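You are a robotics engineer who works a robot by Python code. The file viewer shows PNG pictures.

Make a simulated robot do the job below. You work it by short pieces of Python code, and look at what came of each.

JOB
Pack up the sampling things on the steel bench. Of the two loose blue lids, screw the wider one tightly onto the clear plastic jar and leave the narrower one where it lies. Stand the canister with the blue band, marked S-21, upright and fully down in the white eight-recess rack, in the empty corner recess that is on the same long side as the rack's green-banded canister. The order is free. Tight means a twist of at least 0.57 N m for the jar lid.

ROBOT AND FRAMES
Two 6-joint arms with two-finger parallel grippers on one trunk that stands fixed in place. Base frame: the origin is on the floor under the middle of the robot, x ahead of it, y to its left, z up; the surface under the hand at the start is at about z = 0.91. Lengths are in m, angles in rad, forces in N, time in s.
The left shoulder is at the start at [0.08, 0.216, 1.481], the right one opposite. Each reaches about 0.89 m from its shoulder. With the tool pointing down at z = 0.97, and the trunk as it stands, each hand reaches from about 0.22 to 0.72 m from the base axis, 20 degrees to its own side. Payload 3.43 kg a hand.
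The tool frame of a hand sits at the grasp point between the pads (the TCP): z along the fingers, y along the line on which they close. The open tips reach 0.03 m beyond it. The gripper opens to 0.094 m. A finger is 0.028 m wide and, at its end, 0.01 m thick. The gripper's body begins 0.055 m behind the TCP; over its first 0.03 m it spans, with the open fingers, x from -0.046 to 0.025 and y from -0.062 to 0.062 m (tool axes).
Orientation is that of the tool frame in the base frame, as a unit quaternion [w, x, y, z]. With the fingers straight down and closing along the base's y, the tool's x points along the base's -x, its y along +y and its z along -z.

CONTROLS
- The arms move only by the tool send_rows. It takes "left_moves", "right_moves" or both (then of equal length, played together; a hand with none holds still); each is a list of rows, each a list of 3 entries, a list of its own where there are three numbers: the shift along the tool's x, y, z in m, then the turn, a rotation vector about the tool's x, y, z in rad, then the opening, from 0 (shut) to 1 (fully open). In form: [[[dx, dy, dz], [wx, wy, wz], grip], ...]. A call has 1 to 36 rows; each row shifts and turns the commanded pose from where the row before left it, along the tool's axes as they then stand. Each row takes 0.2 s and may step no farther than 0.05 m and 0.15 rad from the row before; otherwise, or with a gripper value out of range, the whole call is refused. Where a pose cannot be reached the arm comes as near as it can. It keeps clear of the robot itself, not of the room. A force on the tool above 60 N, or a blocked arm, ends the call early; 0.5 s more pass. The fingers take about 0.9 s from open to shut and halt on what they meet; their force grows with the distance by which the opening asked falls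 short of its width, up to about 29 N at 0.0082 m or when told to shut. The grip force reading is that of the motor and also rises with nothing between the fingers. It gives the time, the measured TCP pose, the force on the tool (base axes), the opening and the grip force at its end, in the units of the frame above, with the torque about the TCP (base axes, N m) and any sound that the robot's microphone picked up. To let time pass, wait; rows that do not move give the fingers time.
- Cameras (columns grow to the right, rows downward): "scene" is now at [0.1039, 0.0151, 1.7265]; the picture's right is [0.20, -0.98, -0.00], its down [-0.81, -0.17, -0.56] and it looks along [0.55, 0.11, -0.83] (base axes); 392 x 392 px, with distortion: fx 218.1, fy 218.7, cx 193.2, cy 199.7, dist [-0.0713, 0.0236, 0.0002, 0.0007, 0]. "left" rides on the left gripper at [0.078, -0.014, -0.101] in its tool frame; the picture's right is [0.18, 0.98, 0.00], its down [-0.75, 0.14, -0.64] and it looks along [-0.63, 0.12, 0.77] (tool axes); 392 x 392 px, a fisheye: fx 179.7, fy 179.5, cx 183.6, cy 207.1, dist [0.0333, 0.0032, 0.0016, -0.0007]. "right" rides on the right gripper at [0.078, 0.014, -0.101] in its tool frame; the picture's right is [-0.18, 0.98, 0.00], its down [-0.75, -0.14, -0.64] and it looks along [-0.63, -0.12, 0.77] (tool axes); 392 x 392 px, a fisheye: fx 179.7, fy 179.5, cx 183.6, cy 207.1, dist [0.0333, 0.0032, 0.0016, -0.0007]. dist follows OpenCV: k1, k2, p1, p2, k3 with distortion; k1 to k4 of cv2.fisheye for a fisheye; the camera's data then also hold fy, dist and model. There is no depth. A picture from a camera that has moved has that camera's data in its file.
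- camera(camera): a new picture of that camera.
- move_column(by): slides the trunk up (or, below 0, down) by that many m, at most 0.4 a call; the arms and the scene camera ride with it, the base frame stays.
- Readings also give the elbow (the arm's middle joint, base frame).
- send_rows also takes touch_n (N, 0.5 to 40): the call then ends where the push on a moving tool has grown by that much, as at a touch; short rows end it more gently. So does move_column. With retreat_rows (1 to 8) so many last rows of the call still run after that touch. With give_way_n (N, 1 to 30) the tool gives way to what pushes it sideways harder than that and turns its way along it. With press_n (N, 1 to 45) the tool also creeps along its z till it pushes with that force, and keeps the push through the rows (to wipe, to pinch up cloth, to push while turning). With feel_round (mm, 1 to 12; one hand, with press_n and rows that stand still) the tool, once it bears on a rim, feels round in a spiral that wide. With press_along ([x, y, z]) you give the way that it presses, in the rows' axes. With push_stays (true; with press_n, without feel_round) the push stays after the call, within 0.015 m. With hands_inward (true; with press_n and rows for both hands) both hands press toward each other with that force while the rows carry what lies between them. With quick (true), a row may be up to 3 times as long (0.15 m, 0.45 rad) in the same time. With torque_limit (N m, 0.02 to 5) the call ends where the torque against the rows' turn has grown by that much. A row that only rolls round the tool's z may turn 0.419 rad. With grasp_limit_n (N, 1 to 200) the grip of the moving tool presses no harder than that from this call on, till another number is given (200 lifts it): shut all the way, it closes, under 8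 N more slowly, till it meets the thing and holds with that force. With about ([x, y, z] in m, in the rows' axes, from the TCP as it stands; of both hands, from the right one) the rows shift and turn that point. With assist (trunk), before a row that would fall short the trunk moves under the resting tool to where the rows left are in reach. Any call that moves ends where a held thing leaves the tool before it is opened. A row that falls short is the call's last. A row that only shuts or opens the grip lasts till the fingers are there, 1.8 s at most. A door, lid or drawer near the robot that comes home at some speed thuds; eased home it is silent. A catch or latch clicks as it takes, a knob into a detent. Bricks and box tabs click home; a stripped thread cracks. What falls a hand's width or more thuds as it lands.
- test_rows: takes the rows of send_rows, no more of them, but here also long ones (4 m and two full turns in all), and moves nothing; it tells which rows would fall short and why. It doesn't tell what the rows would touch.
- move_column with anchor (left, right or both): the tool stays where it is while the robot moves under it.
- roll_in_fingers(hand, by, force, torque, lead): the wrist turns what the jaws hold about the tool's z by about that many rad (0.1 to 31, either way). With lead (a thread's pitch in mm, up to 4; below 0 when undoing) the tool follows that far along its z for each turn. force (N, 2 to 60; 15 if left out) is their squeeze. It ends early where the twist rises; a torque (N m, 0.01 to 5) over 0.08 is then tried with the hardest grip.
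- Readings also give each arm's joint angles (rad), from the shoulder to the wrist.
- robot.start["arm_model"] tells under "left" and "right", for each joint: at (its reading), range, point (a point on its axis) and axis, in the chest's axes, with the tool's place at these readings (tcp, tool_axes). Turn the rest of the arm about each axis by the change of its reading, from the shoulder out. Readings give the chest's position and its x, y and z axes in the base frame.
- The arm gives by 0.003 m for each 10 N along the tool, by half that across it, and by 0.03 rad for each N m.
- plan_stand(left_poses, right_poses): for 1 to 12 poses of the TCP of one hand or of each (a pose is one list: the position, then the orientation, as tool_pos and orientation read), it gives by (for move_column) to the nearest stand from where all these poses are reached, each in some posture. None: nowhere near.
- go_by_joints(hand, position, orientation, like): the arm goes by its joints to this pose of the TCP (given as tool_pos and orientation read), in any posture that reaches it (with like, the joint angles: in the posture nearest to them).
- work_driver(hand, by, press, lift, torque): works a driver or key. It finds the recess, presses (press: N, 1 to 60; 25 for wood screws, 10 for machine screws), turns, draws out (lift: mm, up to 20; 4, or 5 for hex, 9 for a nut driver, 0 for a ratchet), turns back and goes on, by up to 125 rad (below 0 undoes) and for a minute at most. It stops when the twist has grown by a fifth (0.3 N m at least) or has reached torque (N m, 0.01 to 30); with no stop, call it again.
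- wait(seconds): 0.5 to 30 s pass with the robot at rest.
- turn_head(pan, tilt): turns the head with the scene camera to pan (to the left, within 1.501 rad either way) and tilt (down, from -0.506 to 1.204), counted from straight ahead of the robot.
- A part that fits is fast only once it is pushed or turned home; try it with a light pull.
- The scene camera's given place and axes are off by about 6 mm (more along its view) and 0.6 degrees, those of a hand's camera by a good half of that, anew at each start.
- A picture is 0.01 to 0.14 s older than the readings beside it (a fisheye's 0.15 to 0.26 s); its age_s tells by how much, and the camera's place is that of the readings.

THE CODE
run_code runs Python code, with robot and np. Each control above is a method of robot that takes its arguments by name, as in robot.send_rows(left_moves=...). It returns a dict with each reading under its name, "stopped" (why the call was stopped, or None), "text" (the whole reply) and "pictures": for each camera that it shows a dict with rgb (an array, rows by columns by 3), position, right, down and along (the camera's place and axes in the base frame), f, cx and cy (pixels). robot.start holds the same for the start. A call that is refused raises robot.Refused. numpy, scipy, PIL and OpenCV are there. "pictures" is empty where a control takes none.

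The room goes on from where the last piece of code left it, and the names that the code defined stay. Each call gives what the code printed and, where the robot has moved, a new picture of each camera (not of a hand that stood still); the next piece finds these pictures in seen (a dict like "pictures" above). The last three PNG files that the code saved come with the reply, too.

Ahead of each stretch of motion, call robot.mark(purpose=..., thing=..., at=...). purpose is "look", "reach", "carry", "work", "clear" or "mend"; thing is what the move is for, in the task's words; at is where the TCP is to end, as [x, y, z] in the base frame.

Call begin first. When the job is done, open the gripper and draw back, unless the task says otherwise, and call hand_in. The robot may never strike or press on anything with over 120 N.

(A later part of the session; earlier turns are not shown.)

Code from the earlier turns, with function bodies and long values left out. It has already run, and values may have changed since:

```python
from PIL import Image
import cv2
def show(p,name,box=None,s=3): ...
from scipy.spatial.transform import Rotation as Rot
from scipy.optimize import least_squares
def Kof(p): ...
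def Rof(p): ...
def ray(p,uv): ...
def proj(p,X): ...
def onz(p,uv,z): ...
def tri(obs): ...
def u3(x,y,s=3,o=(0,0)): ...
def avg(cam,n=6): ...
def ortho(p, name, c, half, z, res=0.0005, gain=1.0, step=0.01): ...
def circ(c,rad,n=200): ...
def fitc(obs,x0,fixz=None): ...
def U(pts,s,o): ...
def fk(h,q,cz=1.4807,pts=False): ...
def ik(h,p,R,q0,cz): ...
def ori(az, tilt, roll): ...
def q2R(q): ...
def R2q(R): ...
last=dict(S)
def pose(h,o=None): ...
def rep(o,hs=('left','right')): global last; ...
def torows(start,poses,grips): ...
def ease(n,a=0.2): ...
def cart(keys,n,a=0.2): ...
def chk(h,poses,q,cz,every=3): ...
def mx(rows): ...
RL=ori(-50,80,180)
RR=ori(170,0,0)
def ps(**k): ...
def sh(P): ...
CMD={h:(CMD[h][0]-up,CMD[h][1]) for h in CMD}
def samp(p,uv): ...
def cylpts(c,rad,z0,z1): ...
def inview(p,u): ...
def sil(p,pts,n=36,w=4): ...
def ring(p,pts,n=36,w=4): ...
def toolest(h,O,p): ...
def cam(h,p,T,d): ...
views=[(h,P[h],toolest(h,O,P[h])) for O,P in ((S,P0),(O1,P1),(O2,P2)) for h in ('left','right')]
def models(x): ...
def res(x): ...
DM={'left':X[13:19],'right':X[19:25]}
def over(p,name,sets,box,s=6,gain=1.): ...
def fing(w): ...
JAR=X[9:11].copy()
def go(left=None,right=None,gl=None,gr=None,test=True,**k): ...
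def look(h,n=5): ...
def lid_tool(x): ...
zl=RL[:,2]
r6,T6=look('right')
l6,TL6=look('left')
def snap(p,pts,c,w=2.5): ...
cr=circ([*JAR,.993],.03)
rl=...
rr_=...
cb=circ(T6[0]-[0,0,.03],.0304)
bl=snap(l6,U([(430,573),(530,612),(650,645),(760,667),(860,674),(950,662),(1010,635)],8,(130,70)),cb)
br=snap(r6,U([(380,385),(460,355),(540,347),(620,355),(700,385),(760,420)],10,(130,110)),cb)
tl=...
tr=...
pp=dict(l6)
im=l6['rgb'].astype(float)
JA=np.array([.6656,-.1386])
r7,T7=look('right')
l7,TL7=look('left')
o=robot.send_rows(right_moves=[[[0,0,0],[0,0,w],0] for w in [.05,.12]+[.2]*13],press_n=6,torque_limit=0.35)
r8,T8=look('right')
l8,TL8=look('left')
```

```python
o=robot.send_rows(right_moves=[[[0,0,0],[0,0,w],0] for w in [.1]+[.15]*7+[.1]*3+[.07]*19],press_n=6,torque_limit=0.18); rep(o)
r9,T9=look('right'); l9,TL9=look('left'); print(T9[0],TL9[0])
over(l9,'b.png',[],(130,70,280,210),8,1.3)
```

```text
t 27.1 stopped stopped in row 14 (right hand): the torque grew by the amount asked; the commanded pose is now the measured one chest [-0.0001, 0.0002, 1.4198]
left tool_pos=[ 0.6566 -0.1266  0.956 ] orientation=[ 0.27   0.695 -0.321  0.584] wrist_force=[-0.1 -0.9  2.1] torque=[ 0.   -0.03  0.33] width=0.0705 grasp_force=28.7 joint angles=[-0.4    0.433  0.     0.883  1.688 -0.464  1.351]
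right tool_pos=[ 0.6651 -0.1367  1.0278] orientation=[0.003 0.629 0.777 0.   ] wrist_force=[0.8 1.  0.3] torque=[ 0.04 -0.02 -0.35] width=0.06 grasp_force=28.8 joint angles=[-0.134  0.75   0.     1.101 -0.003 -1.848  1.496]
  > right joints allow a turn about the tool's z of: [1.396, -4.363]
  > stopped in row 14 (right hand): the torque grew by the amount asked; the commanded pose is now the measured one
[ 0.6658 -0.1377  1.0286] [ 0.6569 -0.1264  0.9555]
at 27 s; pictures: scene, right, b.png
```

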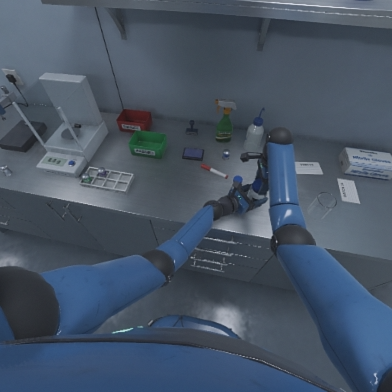

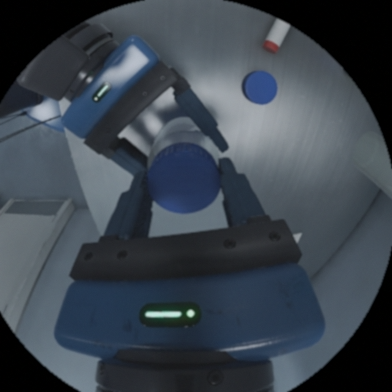

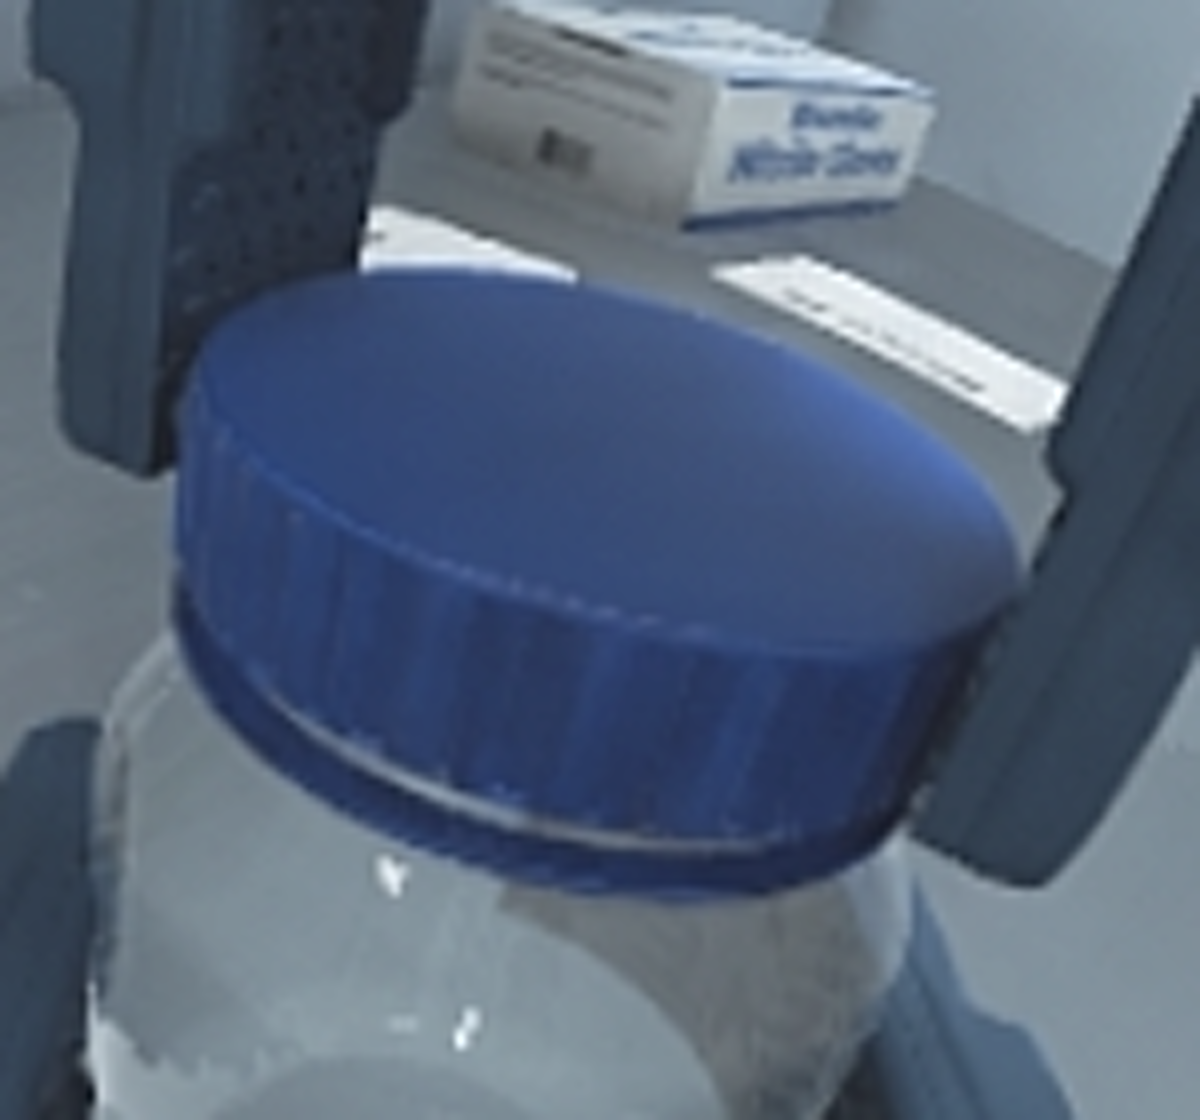

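```python
o=robot.send_rows(right_moves=[[[0,0,0],[0,0,w],0] for w in [.02]*5+[0,0]],torque_limit=1.15); rep(o)
```

```text
t 28.5 stopped None chest [-0.0002, 0.0001, 1.4198]
left tool_pos=[ 0.6563 -0.1265  0.956 ] orientation=[ 0.278  0.691 -0.33   0.58 ] wrist_force=[-0.2  1.3  1.2] torque=[ 0.    0.04 -0.45] width=0.0705 grasp_force=29.0 joint angles=[-0.391  0.442  0.     0.871  1.682 -0.496  1.351]
right tool_pos=[ 0.6647 -0.1368  1.0278] orientation=[ 0.002  0.658  0.753 -0.001] wrist_force=[-0.4 -0.8  0.7] torque=[ 0.03 -0.03  0.44] width=0.06 grasp_force=28.9 joint angles=[-0.134  0.752  0.     1.1   -0.003 -1.85   1.569]
  > right joints allow a turn about the tool's z of: [1.396, -4.538]
at 29 s; pictures: scene, right
```

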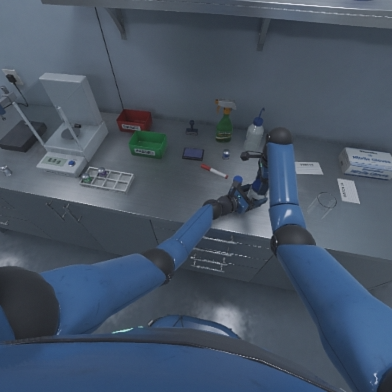

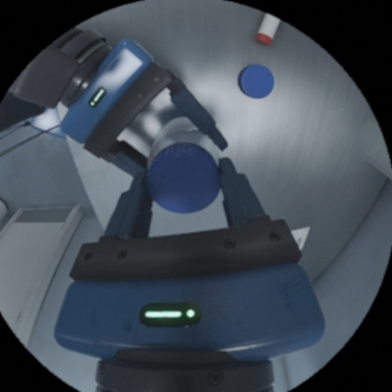

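```python
l10,_=look('left')
o=robot.send_rows(right_moves=[[[0,0,0],[0,0,w],0] for w in [.02]*4+[0,0]],torque_limit=0.42); rep(o)
l11,_=look('left')
over(l10,'a.png',[],(130,90,280,260),6,1.3);over(l11,'b.png',[],(130,90,280,260),6,1.3)
```

```text
t 29.8 stopped None chest [-0.0002, 0.0002, 1.4198]
left tool_pos=[ 0.6563 -0.1265  0.956 ] orientation=[ 0.28   0.69  -0.332  0.579] wrist_force=[0.  0.9 1.8] torque=[-0.04  0.07 -0.6 ] width=0.0705 grasp_force=29.0 joint angles=[-0.389  0.443  0.     0.867  1.681 -0.503  1.349]
right tool_pos=[ 0.6646 -0.1368  1.0278] orientation=[ 0.002  0.685  0.728 -0.001] wrist_force=[-1.2 -1.   0.7] torque=[ 0.01 -0.01  0.64] width=0.06 grasp_force=28.6 joint angles=[-0.134  0.752  0.     1.1   -0.005 -1.85   1.646]
  > right joints allow a turn about the tool's z of: [1.222, -4.538]
at 30 s; pictures: scene, right, a.png, b.png
```

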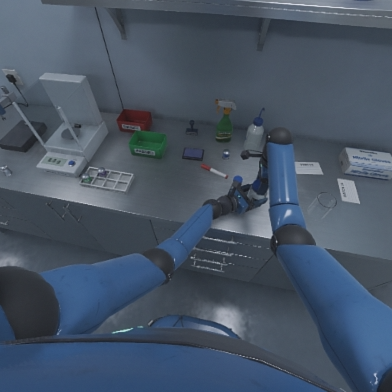

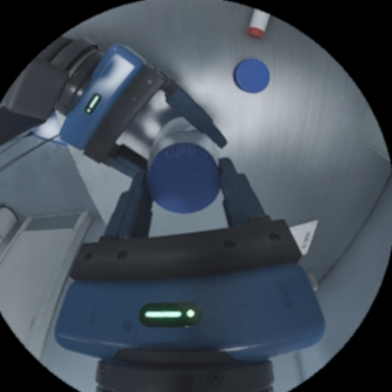

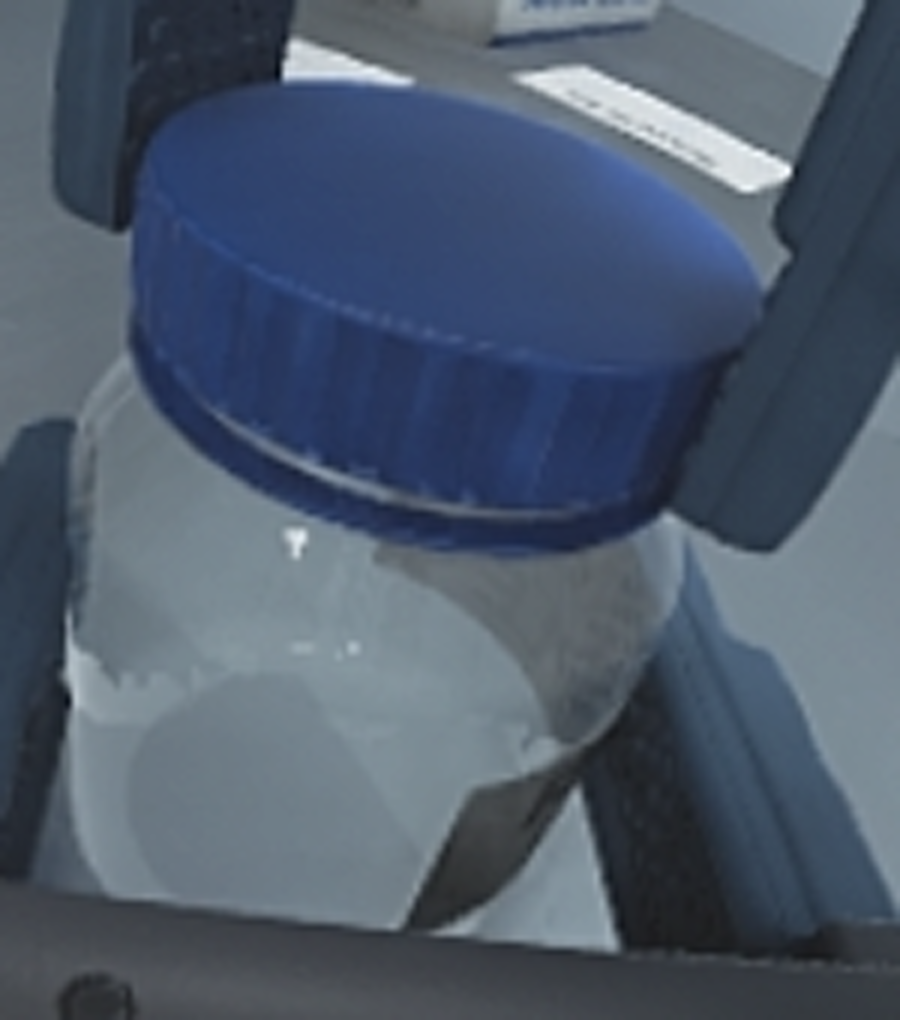

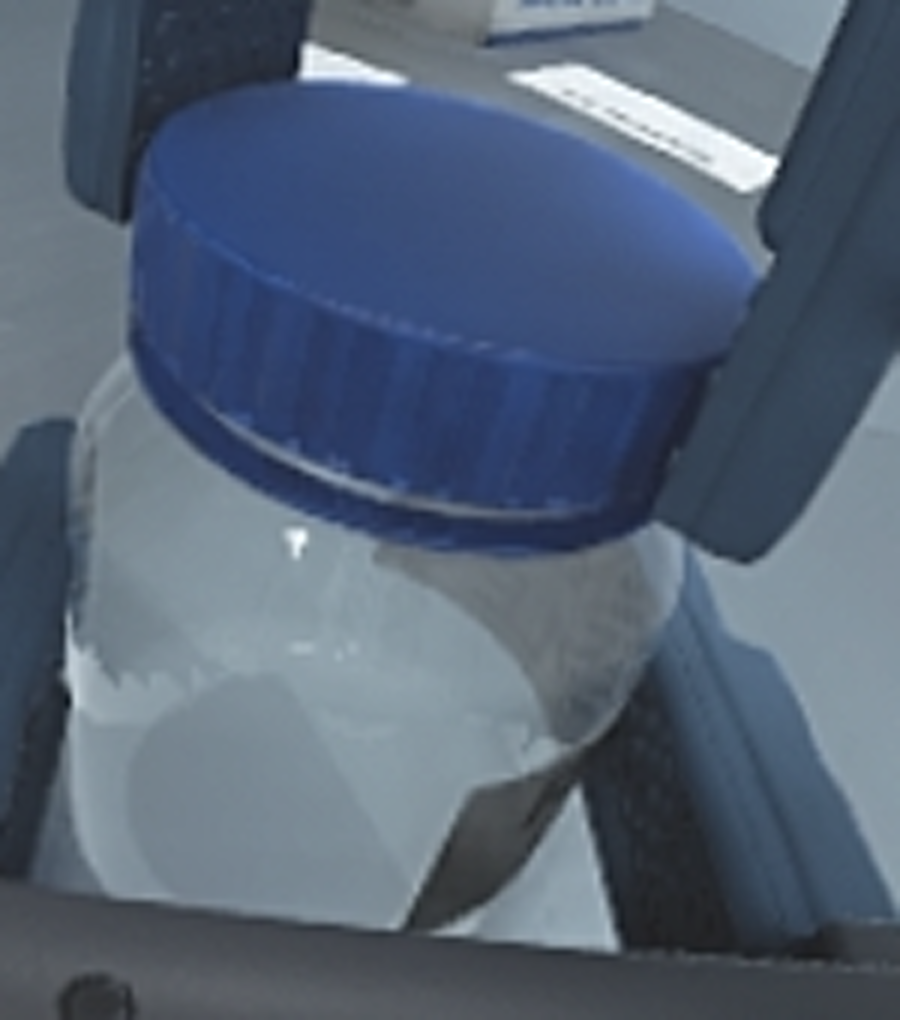

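```python
o=robot.send_rows(right_moves=[[[0,0,0],[0,0,w],0] for w in [.02]*3+[0,0]],torque_limit=0.25); rep(o)
l12,_=look('left')
over(l12,'b.png',[],(130,90,280,260),6,1.3)
# canister position from earlier calibrated views
lc1=cam('left',views[2][1],views[2][2],DM['left']); lc2=cam('left',views[4][1],views[4][2],DM['left']); rc0=cam('right',views[1][1],views[1][2],DM['right'])
im=np.concatenate([cv2.resize(p['rgb'][b[1]:b[1]+30,b[0]:b[0]+30],None,fx=14,fy=14,interpolation=cv2.INTER_CUBIC) for p,b in ((lc1,(99,125)),(lc2,(98,104)),(rc0,(274,178)))],1)
Image.fromarray(np.clip(im*1.4,0,255).astype(np.uint8)).save('c.png')
```

```text
t 31.3 stopped None chest [-0.0002, 0.0002, 1.4198]
left tool_pos=[ 0.6563 -0.1265  0.956 ] orientation=[ 0.28   0.69  -0.332  0.578] wrist_force=[1.2 2.  1.8] torque=[-0.02  0.07 -0.74] width=0.0705 grasp_force=28.6 joint angles=[-0.387  0.445  0.     0.866  1.681 -0.508  1.351]
right tool_pos=[ 0.6647 -0.1367  1.0278] orientation=[ 0.001  0.705  0.709 -0.002] wrist_force=[-1.6 -1.1 -0.1] torque=[ 0.01 -0.05  0.75] width=0.06 grasp_force=29.3 joint angles=[-0.134  0.752  0.     1.098 -0.005 -1.85   1.698]
  > right joints allow a turn about the tool's z of: [1.222, -4.712]
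at 31 s; pictures: scene, right, b.png, c.png
```

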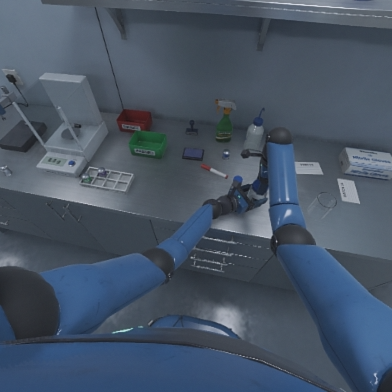

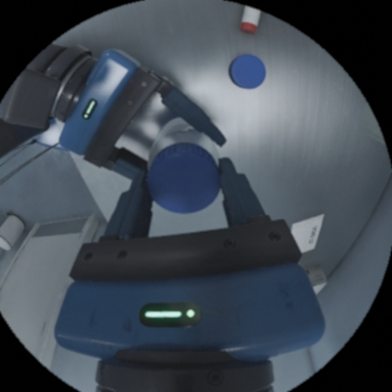

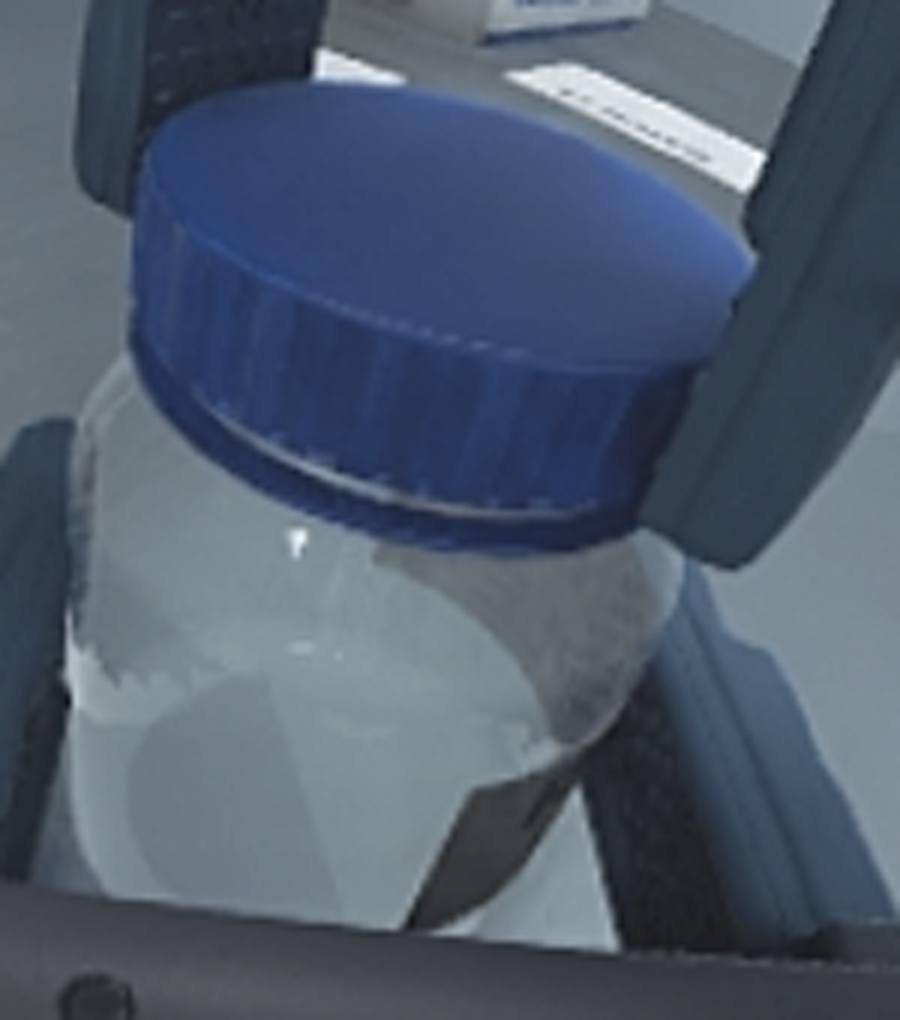

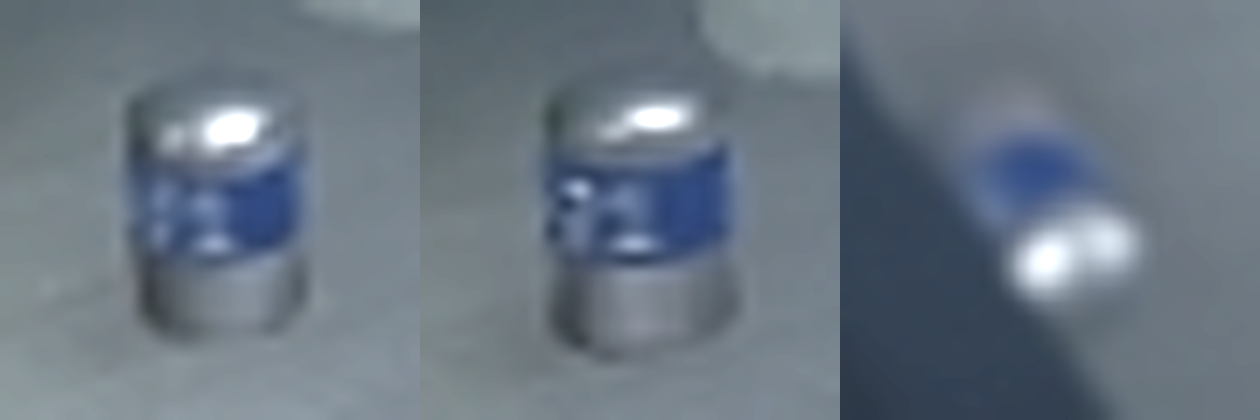

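```python
print(tri([(lc1,u3(217,115,14,(99,125))),(lc2,u3(637-420,112,14,(98,104))),(rc0,u3(1080-840,265,14,(274,178)))]))
print(tri([(lc1,u3(222,295,14,(99,125))),(lc2,u3(645-420,320,14,(98,104))),(rc0,u3(1005-840,125,14,(274,178)))]))
print(onz(lc1,u3(215,338,14,(99,125)),.911),onz(lc2,u3(635-420,358,14,(98,104)),.911))
CAN=np.array([.876,.0145])
RC=ori(-25,60,180); GC=np.r_[CAN,.949]-.016*RC[:,2]
ql=np.array(last['left_joint angles']); qr=np.array(last['right_joint angles'])
for cz2 in (1.27,1.25):
    print(ik('left',GC,RC,[-.2,.9,0,.7,.5,-.6,2.5],cz2), ik('left',GC-.08*RC[:,2],RC,[-.2,.9,0,.7,.5,-.6,2.5],cz2))
    RK=ori(0,60,180); GK=np.array([.6066,.4366,.953])-.016*RK[:,2]
    for dz in (0,.06):
        q,e=ik('left',GK+[0,0,dz],RK,[.5,.3,0,1.9,.5,-1.2,2.7],cz2); print(q,e,fk('left',q,cz2,True)[2][[3,5]])
CMD['left']=(np.array([.6566,-.1265,.9558]),RL); CMD['right']=pose('right')
dn=np.array([0,0,.165])
PRE=GC-.08*RC[:,2]
p0,R0=CMD['right']; Rp=Rot.from_euler('y',-35,degrees=True).as_matrix()@R0
RP3=cart([CMD['right'],(p0+[0,0,.05],R0),(np.array([.65,-.2,1.16]),Rot.from_euler('y',-18,degrees=True).as_matrix()@R0),(np.array([.63,-.27,1.24]),Rp)],16)
pl=CMD['left'][0]
LP3=cart([CMD['left'],(pl-.035*zl,RL),(pl-.075*zl+[0,0,.012],RL),(np.array([.64,.0,1.07]),ori(-40,72,180)),(PRE+dn,RC)],22)
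RP3=RP3+[RP3[-1]]*12; LP3=[CMD['left']]*6+LP3
chk('right',RP3[:16],qr,1.42); chk('left',LP3,ql,1.42,2)
print(robot.test_rows(left_moves=torows(CMD['left'],LP3,1),right_moves=torows(CMD['right'],RP3,1))['text'])
```

```text
(array([0.8805, 0.0153, 0.9524]), [array([0.2, 0.5]), array([ 0.1, -0.1]), array([0.2, 0.4])])
(array([0.877 , 0.0174, 0.9151]), [array([0.5, 0.8]), array([-0.1, -0.3]), array([0.3, 0.6])])
[0.8747 0.0222 0.911 ] [0.8706 0.0233 0.911 ]
(array([-0.1907,  0.9493,  0.    ,  0.6437,  0.3857, -0.5942,  2.6924]), np.float64(1.3961828513082349e-16)) (array([-0.161 ,  0.6904,  0.    ,  1.2654,  0.2945, -0.9466,  2.8259]), np.float64(3.56313983497943e-16))
[ 0.5821  0.2166  0.      1.9207  0.5311 -1.2219  2.6253] 4.757699735389477e-16 [[0.1749 0.2783 0.9243]
 [0.4152 0.4367 1.0635]]
[ 0.5821  0.3027  0.      2.0132  0.5064 -1.377   2.7171] 6.850784133172339e-16 [[0.1994 0.2944 0.9354]
 [0.4152 0.4367 1.1235]]
(array([-0.1907,  0.9421,  0.    ,  0.7207,  0.351 , -0.6593,  2.7352]), np.float64(6.035826838808035e-16)) (array([-0.161 ,  0.7086,  0.    ,  1.297 ,  0.2847, -0.9943,  2.8431]), np.float64(1.6456069917333476e-16))
[ 0.5821  0.2423  0.      1.9548  0.5211 -1.2736  2.657 ] 2.528844312033652e-16 [[0.1823 0.2832 0.9073]
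 [0.4152 0.4367 1.0635]]
[ 0.5821  0.3373  0.      2.0373  0.5016 -1.4284  2.7459] 4.0112218394648947e-16 [[0.209  0.3007 0.9205]
 [0.4152 0.4367 1.1235]]
0 [ 0.6647 -0.1367  1.0341] q [-0.14  0.76  0.    1.11 -0.   -1.87  1.7 ] e 0.0 cam [ 0.664 -0.058  1.135] elb [ 0.353 -0.178  1.183]
3 [ 0.6646 -0.137   1.082 ] q [-0.14  0.79  0.    1.2  -0.01 -1.98  1.7 ] e 0.0 cam [ 0.663 -0.059  1.183] elb [ 0.36  -0.177  1.191]
6 [ 0.6577 -0.1678  1.1281] q [-0.09  0.71  0.    1.49 -0.02 -2.02  1.64] e 0.0 cam [ 0.639 -0.089  1.227] elb [ 0.344 -0.192  1.171]
9 [ 0.6475 -0.2094  1.1714] q [-0.01  0.66  0.    1.72 -0.01 -2.03  1.57] e 0.0 cam [ 0.612 -0.131  1.266] elb [ 0.332 -0.212  1.158]
12 [ 0.6371 -0.2464  1.2142] q [ 0.07  0.64  0.    1.89  0.03 -2.03  1.52] e 0.0 cam [ 0.587 -0.168  1.302] elb [ 0.326 -0.232  1.153]
15 [ 0.63 -0.27  1.24] q [ 0.12  0.64  0.    1.98  0.07 -2.01  1.5 ] e 0.0 cam [ 0.572 -0.192  1.322] elb [ 0.324 -0.246  1.151]
0 [ 0.6566 -0.1265  0.9558] q [-0.4   0.44  0.    0.88  1.69 -0.47  1.35] e 0.0 cam [ 0.601 -0.061  1.05 ] elb [0.252 0.143 1.108]
2 [ 0.6566 -0.1265  0.9558] q [-0.4   0.44  0.    0.88  1.69 -0.47  1.35] e 0.0 cam [ 0.601 -0.061  1.05 ] elb [0.252 0.143 1.108]
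4 [ 0.6566 -0.1265  0.9558] q [-0.4   0.44  0.    0.88  1.69 -0.47  1.35] e 0.0 cam [ 0.601 -0.061  1.05 ] elb [0.252 0.143 1.108]
6 [ 0.6531 -0.1223  0.9562] q [-0.39  0.42  0.    0.91  1.66 -0.47  1.38] e 0.0 cam [ 0.598 -0.056  1.051] elb [0.246 0.147 1.104]
8 [ 0.6373 -0.1035  0.9608] q [-0.37  0.33  0.    1.06  1.53 -0.5   1.52] e 0.0 cam [ 0.582 -0.038  1.055] elb [0.222 0.161 1.089]
10 [ 0.6108 -0.0754  0.9764] q [-0.33  0.21  0.    1.29  1.36 -0.55  1.71] e 0.0 cam [ 0.556 -0.01   1.071] elb [0.184 0.18  1.073]
12 [ 0.6125 -0.048   1.0029] q [-0.29  0.16  0.    1.46  1.11 -0.6   1.99] e 0.0 cam [0.557 0.012 1.101] elb [0.17  0.189 1.068]
14 [ 0.6238 -0.0215  1.0375] q [-0.24  0.16  0.    1.6   0.86 -0.68  2.26] e 0.0 cam [0.568 0.032 1.139] elb [0.171 0.193 1.068]
16 [ 0.6391 -0.0009  1.0686] q [-0.22  0.19  0.    1.68  0.68 -0.78  2.46] e 0.0 cam [0.584 0.046 1.174] elb [0.183 0.193 1.072]
18 [0.6592 0.0142 1.0927] q [-0.2   0.25  0.    1.7   0.56 -0.86  2.59] e 0.0 cam [0.606 0.055 1.201] elb [0.204 0.191 1.079]
20 [0.6879 0.0279 1.1151] q [-0.18  0.34  0.    1.67  0.47 -0.94  2.69] e 0.0 cam [0.636 0.063 1.226] elb [0.234 0.187 1.091]
22 [0.7242 0.0391 1.135 ] q [-0.17  0.46  0.    1.59  0.4  -0.99  2.76] e 0.0 cam [0.675 0.069 1.249] elb [0.27  0.183 1.111]
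24 [0.7657 0.0467 1.1516] q [-0.16  0.59  0.    1.45  0.33 -1.    2.81] e 0.0 cam [0.719 0.071 1.268] elb [0.309 0.178 1.139]
26 [0.7942 0.0493 1.1603] q [-0.16  0.68  0.    1.32  0.3  -0.99  2.83] e 0.0 cam [0.75  0.071 1.278] elb [0.333 0.174 1.162]
27 [0.8007 0.0496 1.162 ] q [-0.16  0.7   0.    1.29  0.29 -0.98  2.84] e 0.0 cam [0.757 0.07  1.28 ] elb [0.339 0.173 1.168]
right hand would fall short: row 7, 10 (row 7: joint 5 at its end (1 is at the shoulder); short by 0.012 m and 0.017 rad; another posture of the arm reaches the last pose; with assist the robot looks for a place from which the rows are in reach)
at 31 s; pictures: scene
```

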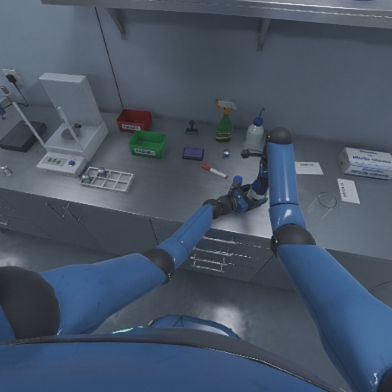

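```python
CAN=np.array([.882,.0155]); GC=np.r_[CAN,.949]-.016*RC[:,2]; PRE=GC-.075*RC[:,2]; dn=np.array([0,0,.16])
robot.mark(purpose='clear',thing='wider blue lid',at=[.63,-.27,1.24])
o=robot.send_rows(right_moves=[[[0,0,0],[0,0,0],.9]]); rep(o)
CMD['right']=pose('right'); p0,R0=CMD['right']
Ry=lambda a: Rot.from_euler('y',-a,degrees=True).as_matrix()
RP3=cart([CMD['right'],(p0+[0,0,.035],R0),(np.array([.655,-.19,1.15]),Ry(23)@R0),(np.array([.63,-.27,1.24]),Ry(45)@R0)],16)
LP3=cart([CMD['left'],(pl-.03*zl,RL),(pl-.06*zl+[0,0,.012],RL),(np.array([.655,-.01,1.06]),ori(-41,73,180)),(PRE+dn,RC)],19)
RP3=RP3+[RP3[-1]]*9; LP3=[CMD['left']]*6+LP3
F=fing(.094)
print([round(float(np.min(np.linalg.norm((F@R.T+p)[:,:2]-JA,axis=1))),3) for p,R in LP3])
o=go(left=LP3,right=RP3,gl=[1]*15+list(np.linspace(1,.68,10)),gr=.9)
l13,TL13=look('left'); s13=avg('scene'); print(TL13[0],CMD['left'][0])
over(l13,'a.png',[(cylpts(CAN,.016,.911,.961)[::4],(255,0,0))],(0,0,392,392),3); show(s13,'b.png')
```

```text
t 32.1 stopped None chest [0.0, 0.0002, 1.4198]
left tool_pos=[ 0.6567 -0.1265  0.956 ] orientation=[ 0.272  0.694 -0.325  0.582] wrist_force=[1.2 0.1 2. ] torque=[ 0.02 -0.05  0.02] width=0.0705 grasp_force=28.8 joint angles=[-0.396  0.436  0.     0.878  1.686 -0.476  1.351]
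right tool_pos=[ 0.6642 -0.1367  1.0287] orientation=[ 0.002  0.714  0.7   -0.001] wrist_force=[ 0.4 -0.4  0.1] torque=[-0.04 -0.01 -0.01] width=0.0851 grasp_force=0.0 joint angles=[-0.136  0.756  0.     1.093 -0.005 -1.848  1.724]
  > right joints allow a turn about the tool's z of: [1.222, -4.712]
[0.046, 0.046, 0.046, 0.046, 0.046, 0.046, 0.046, 0.046, 0.051, 0.061, 0.061, 0.06, 0.062, 0.066, 0.072, 0.079, 0.088, 0.1, 0.114, 0.13, 0.147, 0.162, 0.174, 0.181, 0.185]
t 37.6 stopped None chest [0.0002, 0.0, 1.4198]
left tool_pos=[0.8119 0.0478 1.1553] orientation=[ 0.112  0.844 -0.19   0.488] wrist_force=[ 0.6 -0.3  0.2] torque=[-0.03 -0.02  0.01] width=0.0634 grasp_force=0.0 joint angles=[-0.157  0.728  0.     1.216  0.311 -0.937  2.81 ]
right tool_pos=[ 0.6307 -0.2697  1.2379] orientation=[0.269 0.662 0.645 0.271] wrist_force=[ 0.4  0.2 -0.3] torque=[-0.02  0.01  0.02] width=0.0851 grasp_force=0.0 joint angles=[ 0.131  0.538  0.     2.077  0.091 -1.833  1.525]
  > left joints allow a turn about the tool's z of: [5.76, -0.175]
  > right joints allow a turn about the tool's z of: [1.396, -4.538]
[0.8127 0.0485 1.1546] [0.8106 0.0488 1.1545]
at 38 s; pictures: scene, right, left, a.png, b.png
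```

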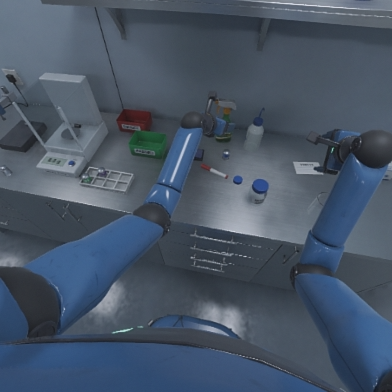

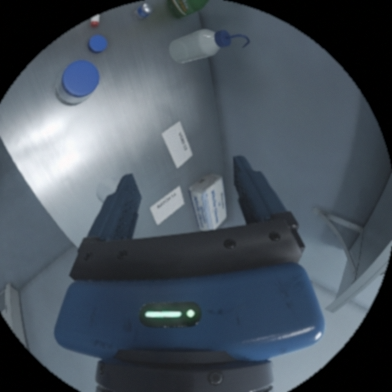

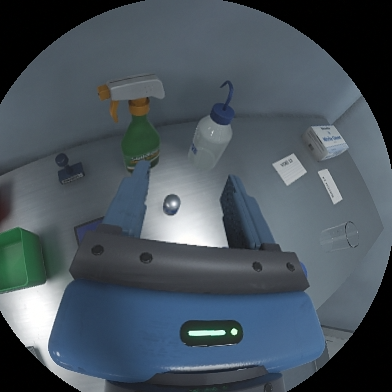

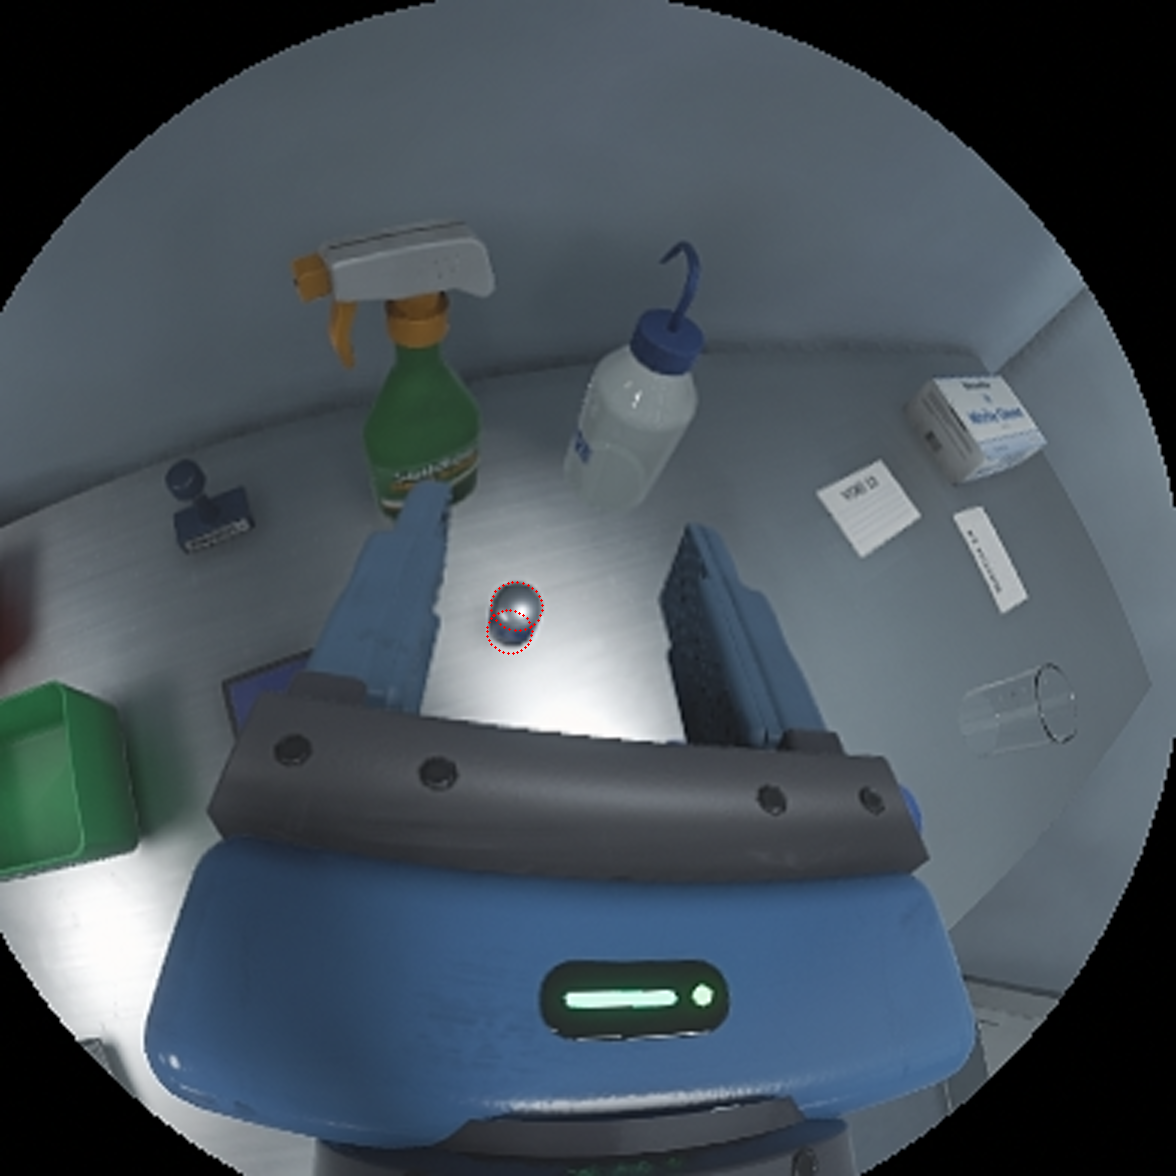

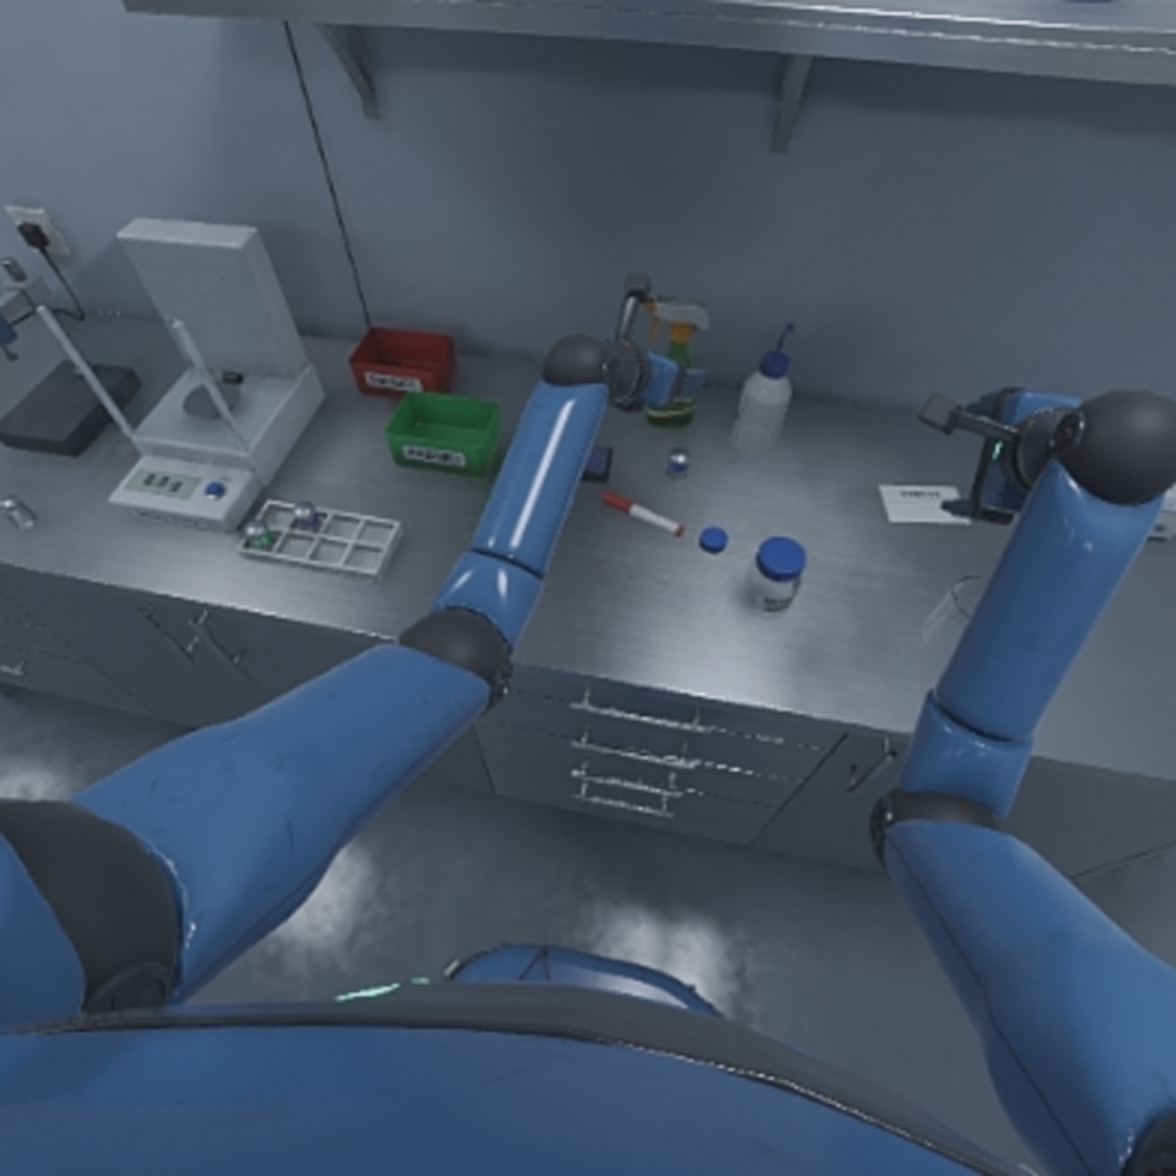

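```python
robot.mark(purpose='reach',thing='canister with the blue band, marked S-21',at=GC.tolist())
o=robot.move_column(by=-0.16); rep(o)
l14,TL14=look('left'); s14=avg('scene'); print(TL14[0])
over(l14,'a.png',[(cylpts(CAN,.016,.911,.961)[::4],(255,0,0))],(145,115,225,195),12,1.3); over(l13,'c.png',[(cylpts(CAN,.016,.911,.961)[::4],(255,0,0))],(150,185,195,230),16,1.); show(s14,'b.png')
```

```text
t 40.1 stopped None chest [-0.0006, -0.0, 1.2615]
left tool_pos=[0.8121 0.0482 0.9949] orientation=[ 0.111  0.844 -0.19   0.489] wrist_force=[0.8 0.1 0. ] torque=[-0.04 -0.02 -0.01] width=0.0634 grasp_force=0.1 joint angles=[-0.157  0.73   0.     1.215  0.311 -0.935  2.81 ]
right tool_pos=[ 0.6302 -0.2692  1.0789] orientation=[0.268 0.662 0.644 0.273] wrist_force=[-0.3  0.3  0.4] torque=[ 0.01  0.   -0.02] width=0.0851 grasp_force=0.1 joint angles=[ 0.133  0.538  0.     2.075  0.091 -1.833  1.525]
[0.8126 0.0488 0.9952]
at 40 s; pictures: scene, right, left, a.png, c.png, b.png
```

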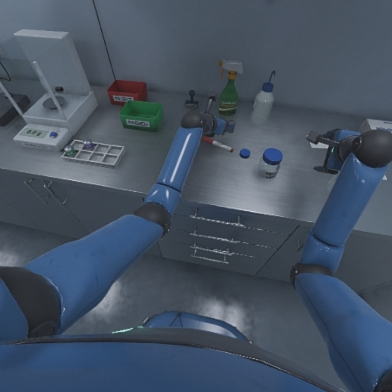

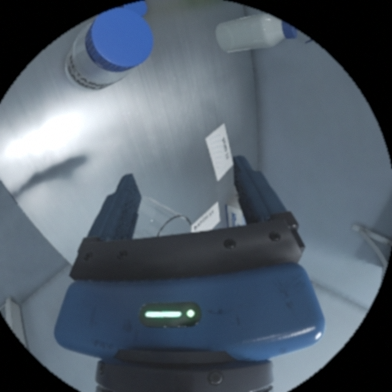

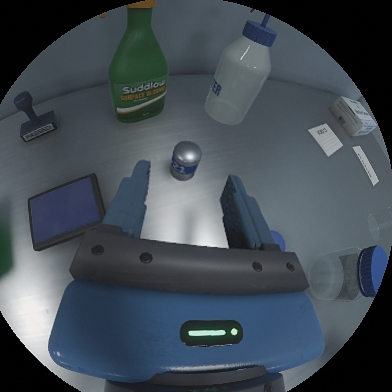

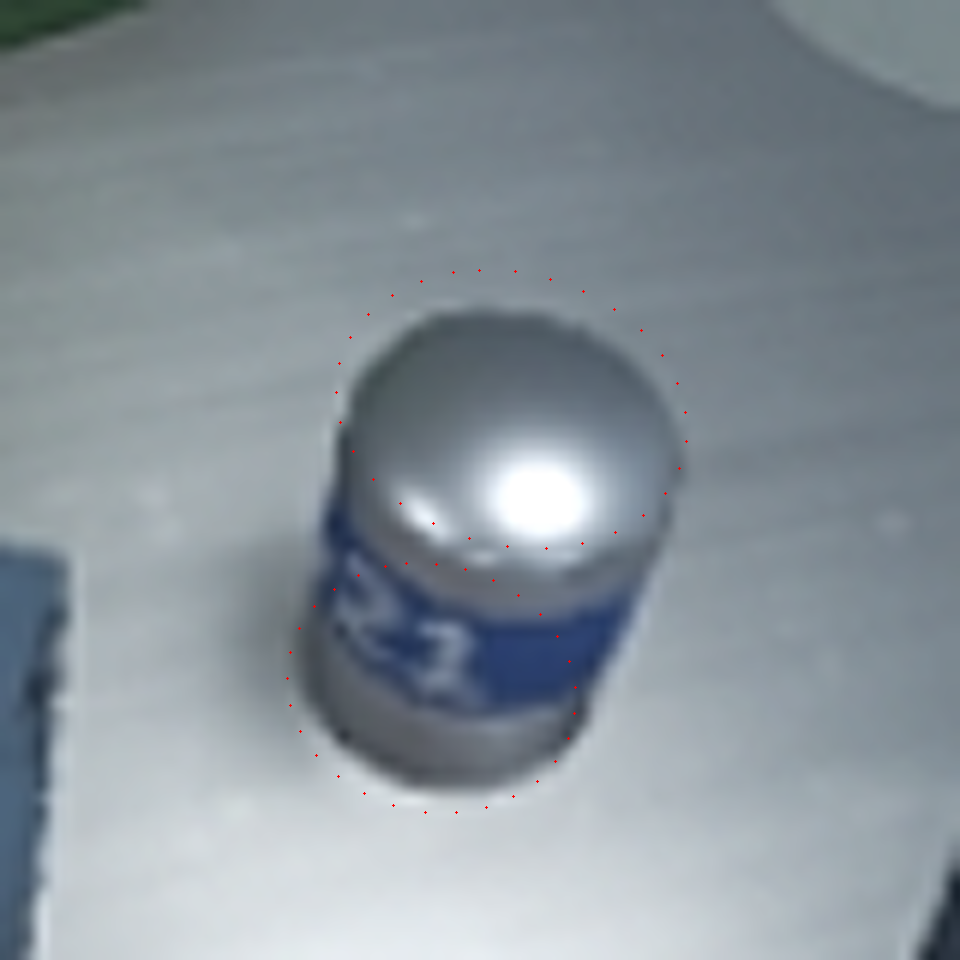

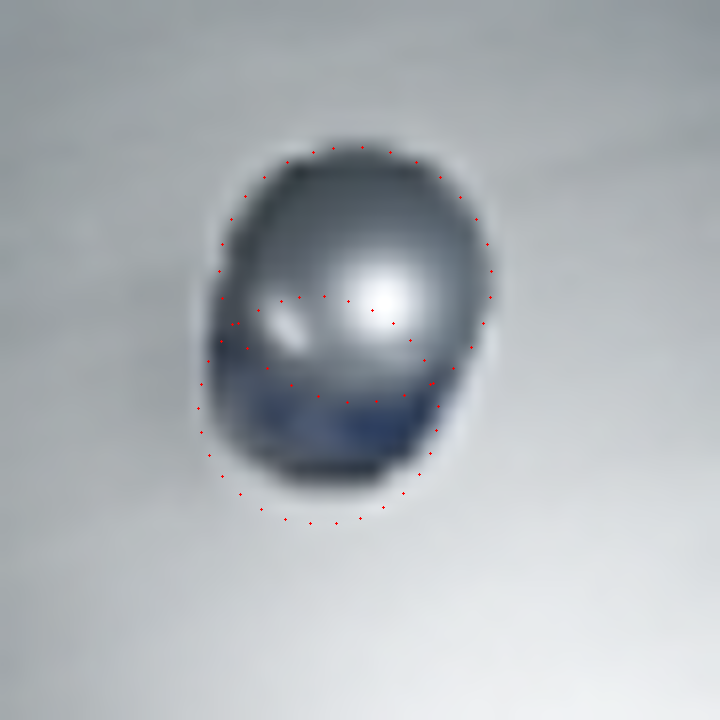

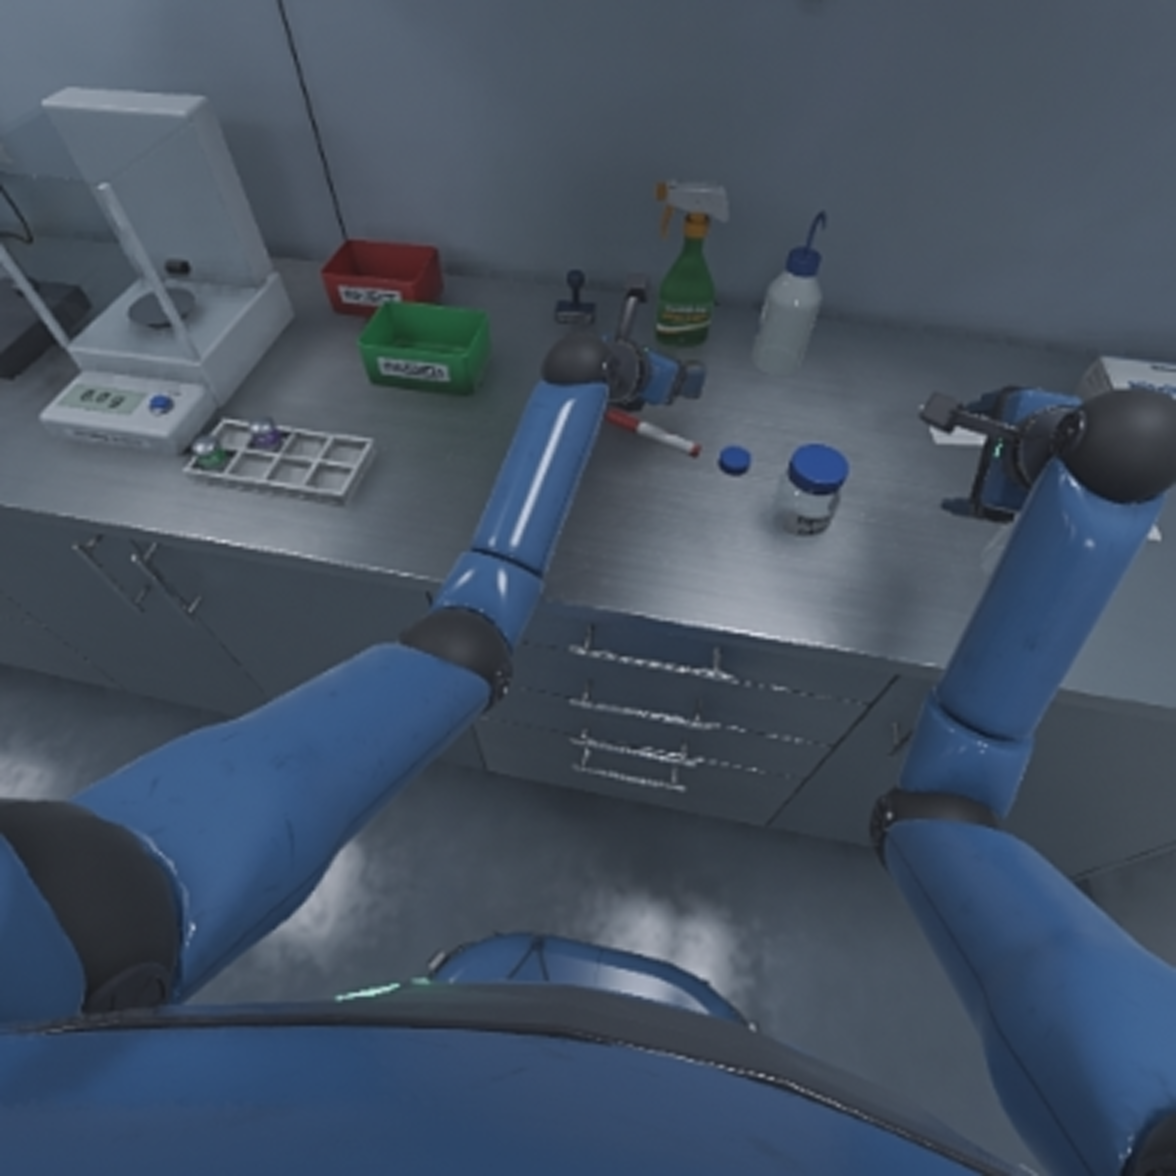

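```python
def mk(pts,s,o): 
    return np.array([[*u3(x,y,s,o),np.cos(np.radians(a)),np.sin(np.radians(a))] for x,y,a in pts])
obs=[(l14,mk([(490,310,-90),(685,465,0),(450,790,90),(298,660,180),(630,360,-45),(378,362,-135),(340,748,135),(555,750,45)],12,(145,115))),
(l13,mk([(360,142,-90),(494,280,0),(330,490,90),(206,360,180)],16,(150,185))),
(lc2,mk([(637-420,72,-90),(635-420,358,90),(546-420,220,180),(735-420,210,0)],14,(98,104))),
(lc1,mk([(217,70,-90),(218,340,90),(128,170,180),(307,230,0)],14,(99,125)))]
def f(x): return np.concatenate([(e[:,:2]*e[:,2:]).sum(1)-(proj(p,cylpts(x[:2],x[2],x[3],x[4]))@e[:,2:].T).max(0) for p,e in obs])
q=least_squares(f,[*CAN,.016,.911,.956],x_scale=.001); print(q.x,q.fun.round(1)); CX=q.x
lc0=cam('left',views[0][1],views[0][2],DM['left'])
o9=(255,80)
for b,t in (((300,170),(342,188)),((153,548),(190,583))):
    B=onz(lc0,u3(*b,9,o9),.911); d=ray(lc0,u3(*t,9,o9)); k=(B-lc0['position'])[:2]@d[:2]/(d[:2]@d[:2]); print('corner',B,lc0['position']+k*d)
for z in (.928,.930): print(z,onz(lc0,U([(348,195),(525,287),(455,468),(283,390)],9,o9),z).mean(0))
# floor height: top edge and foot of the first inner wall
Tt=onz(lc0,u3(480,375,9,o9),.929); d=ray(lc0,u3(443,355,9,o9)); k=(Tt-lc0['position'])[1]/d[1]; print('floor',Tt,lc0['position']+k*d)
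show(s14,'a.png',(50,125,140,180),12)
```

```text
[0.8847 0.0127 0.0162 0.9105 0.9514] [-0.2  0.5  0.2  0.3  0.1 -0.9  0.5 -0.2  0.6 -0.1 -0.7  0.3  0.1  0.1 -0.1 -0.1  0.3 -0.5  0.3 -0.5]
corner [0.5817 0.4039 0.911 ] [0.5828 0.404  0.93  ]
corner [0.678 0.403 0.911] [0.6786 0.4028 0.9329]
0.928 [0.6073 0.435  0.928 ]
0.93 [0.6072 0.4336 0.93  ]
floor [0.6082 0.4576 0.929 ] [0.6078 0.4576 0.9127]
at 40 s; pictures: a.png
```

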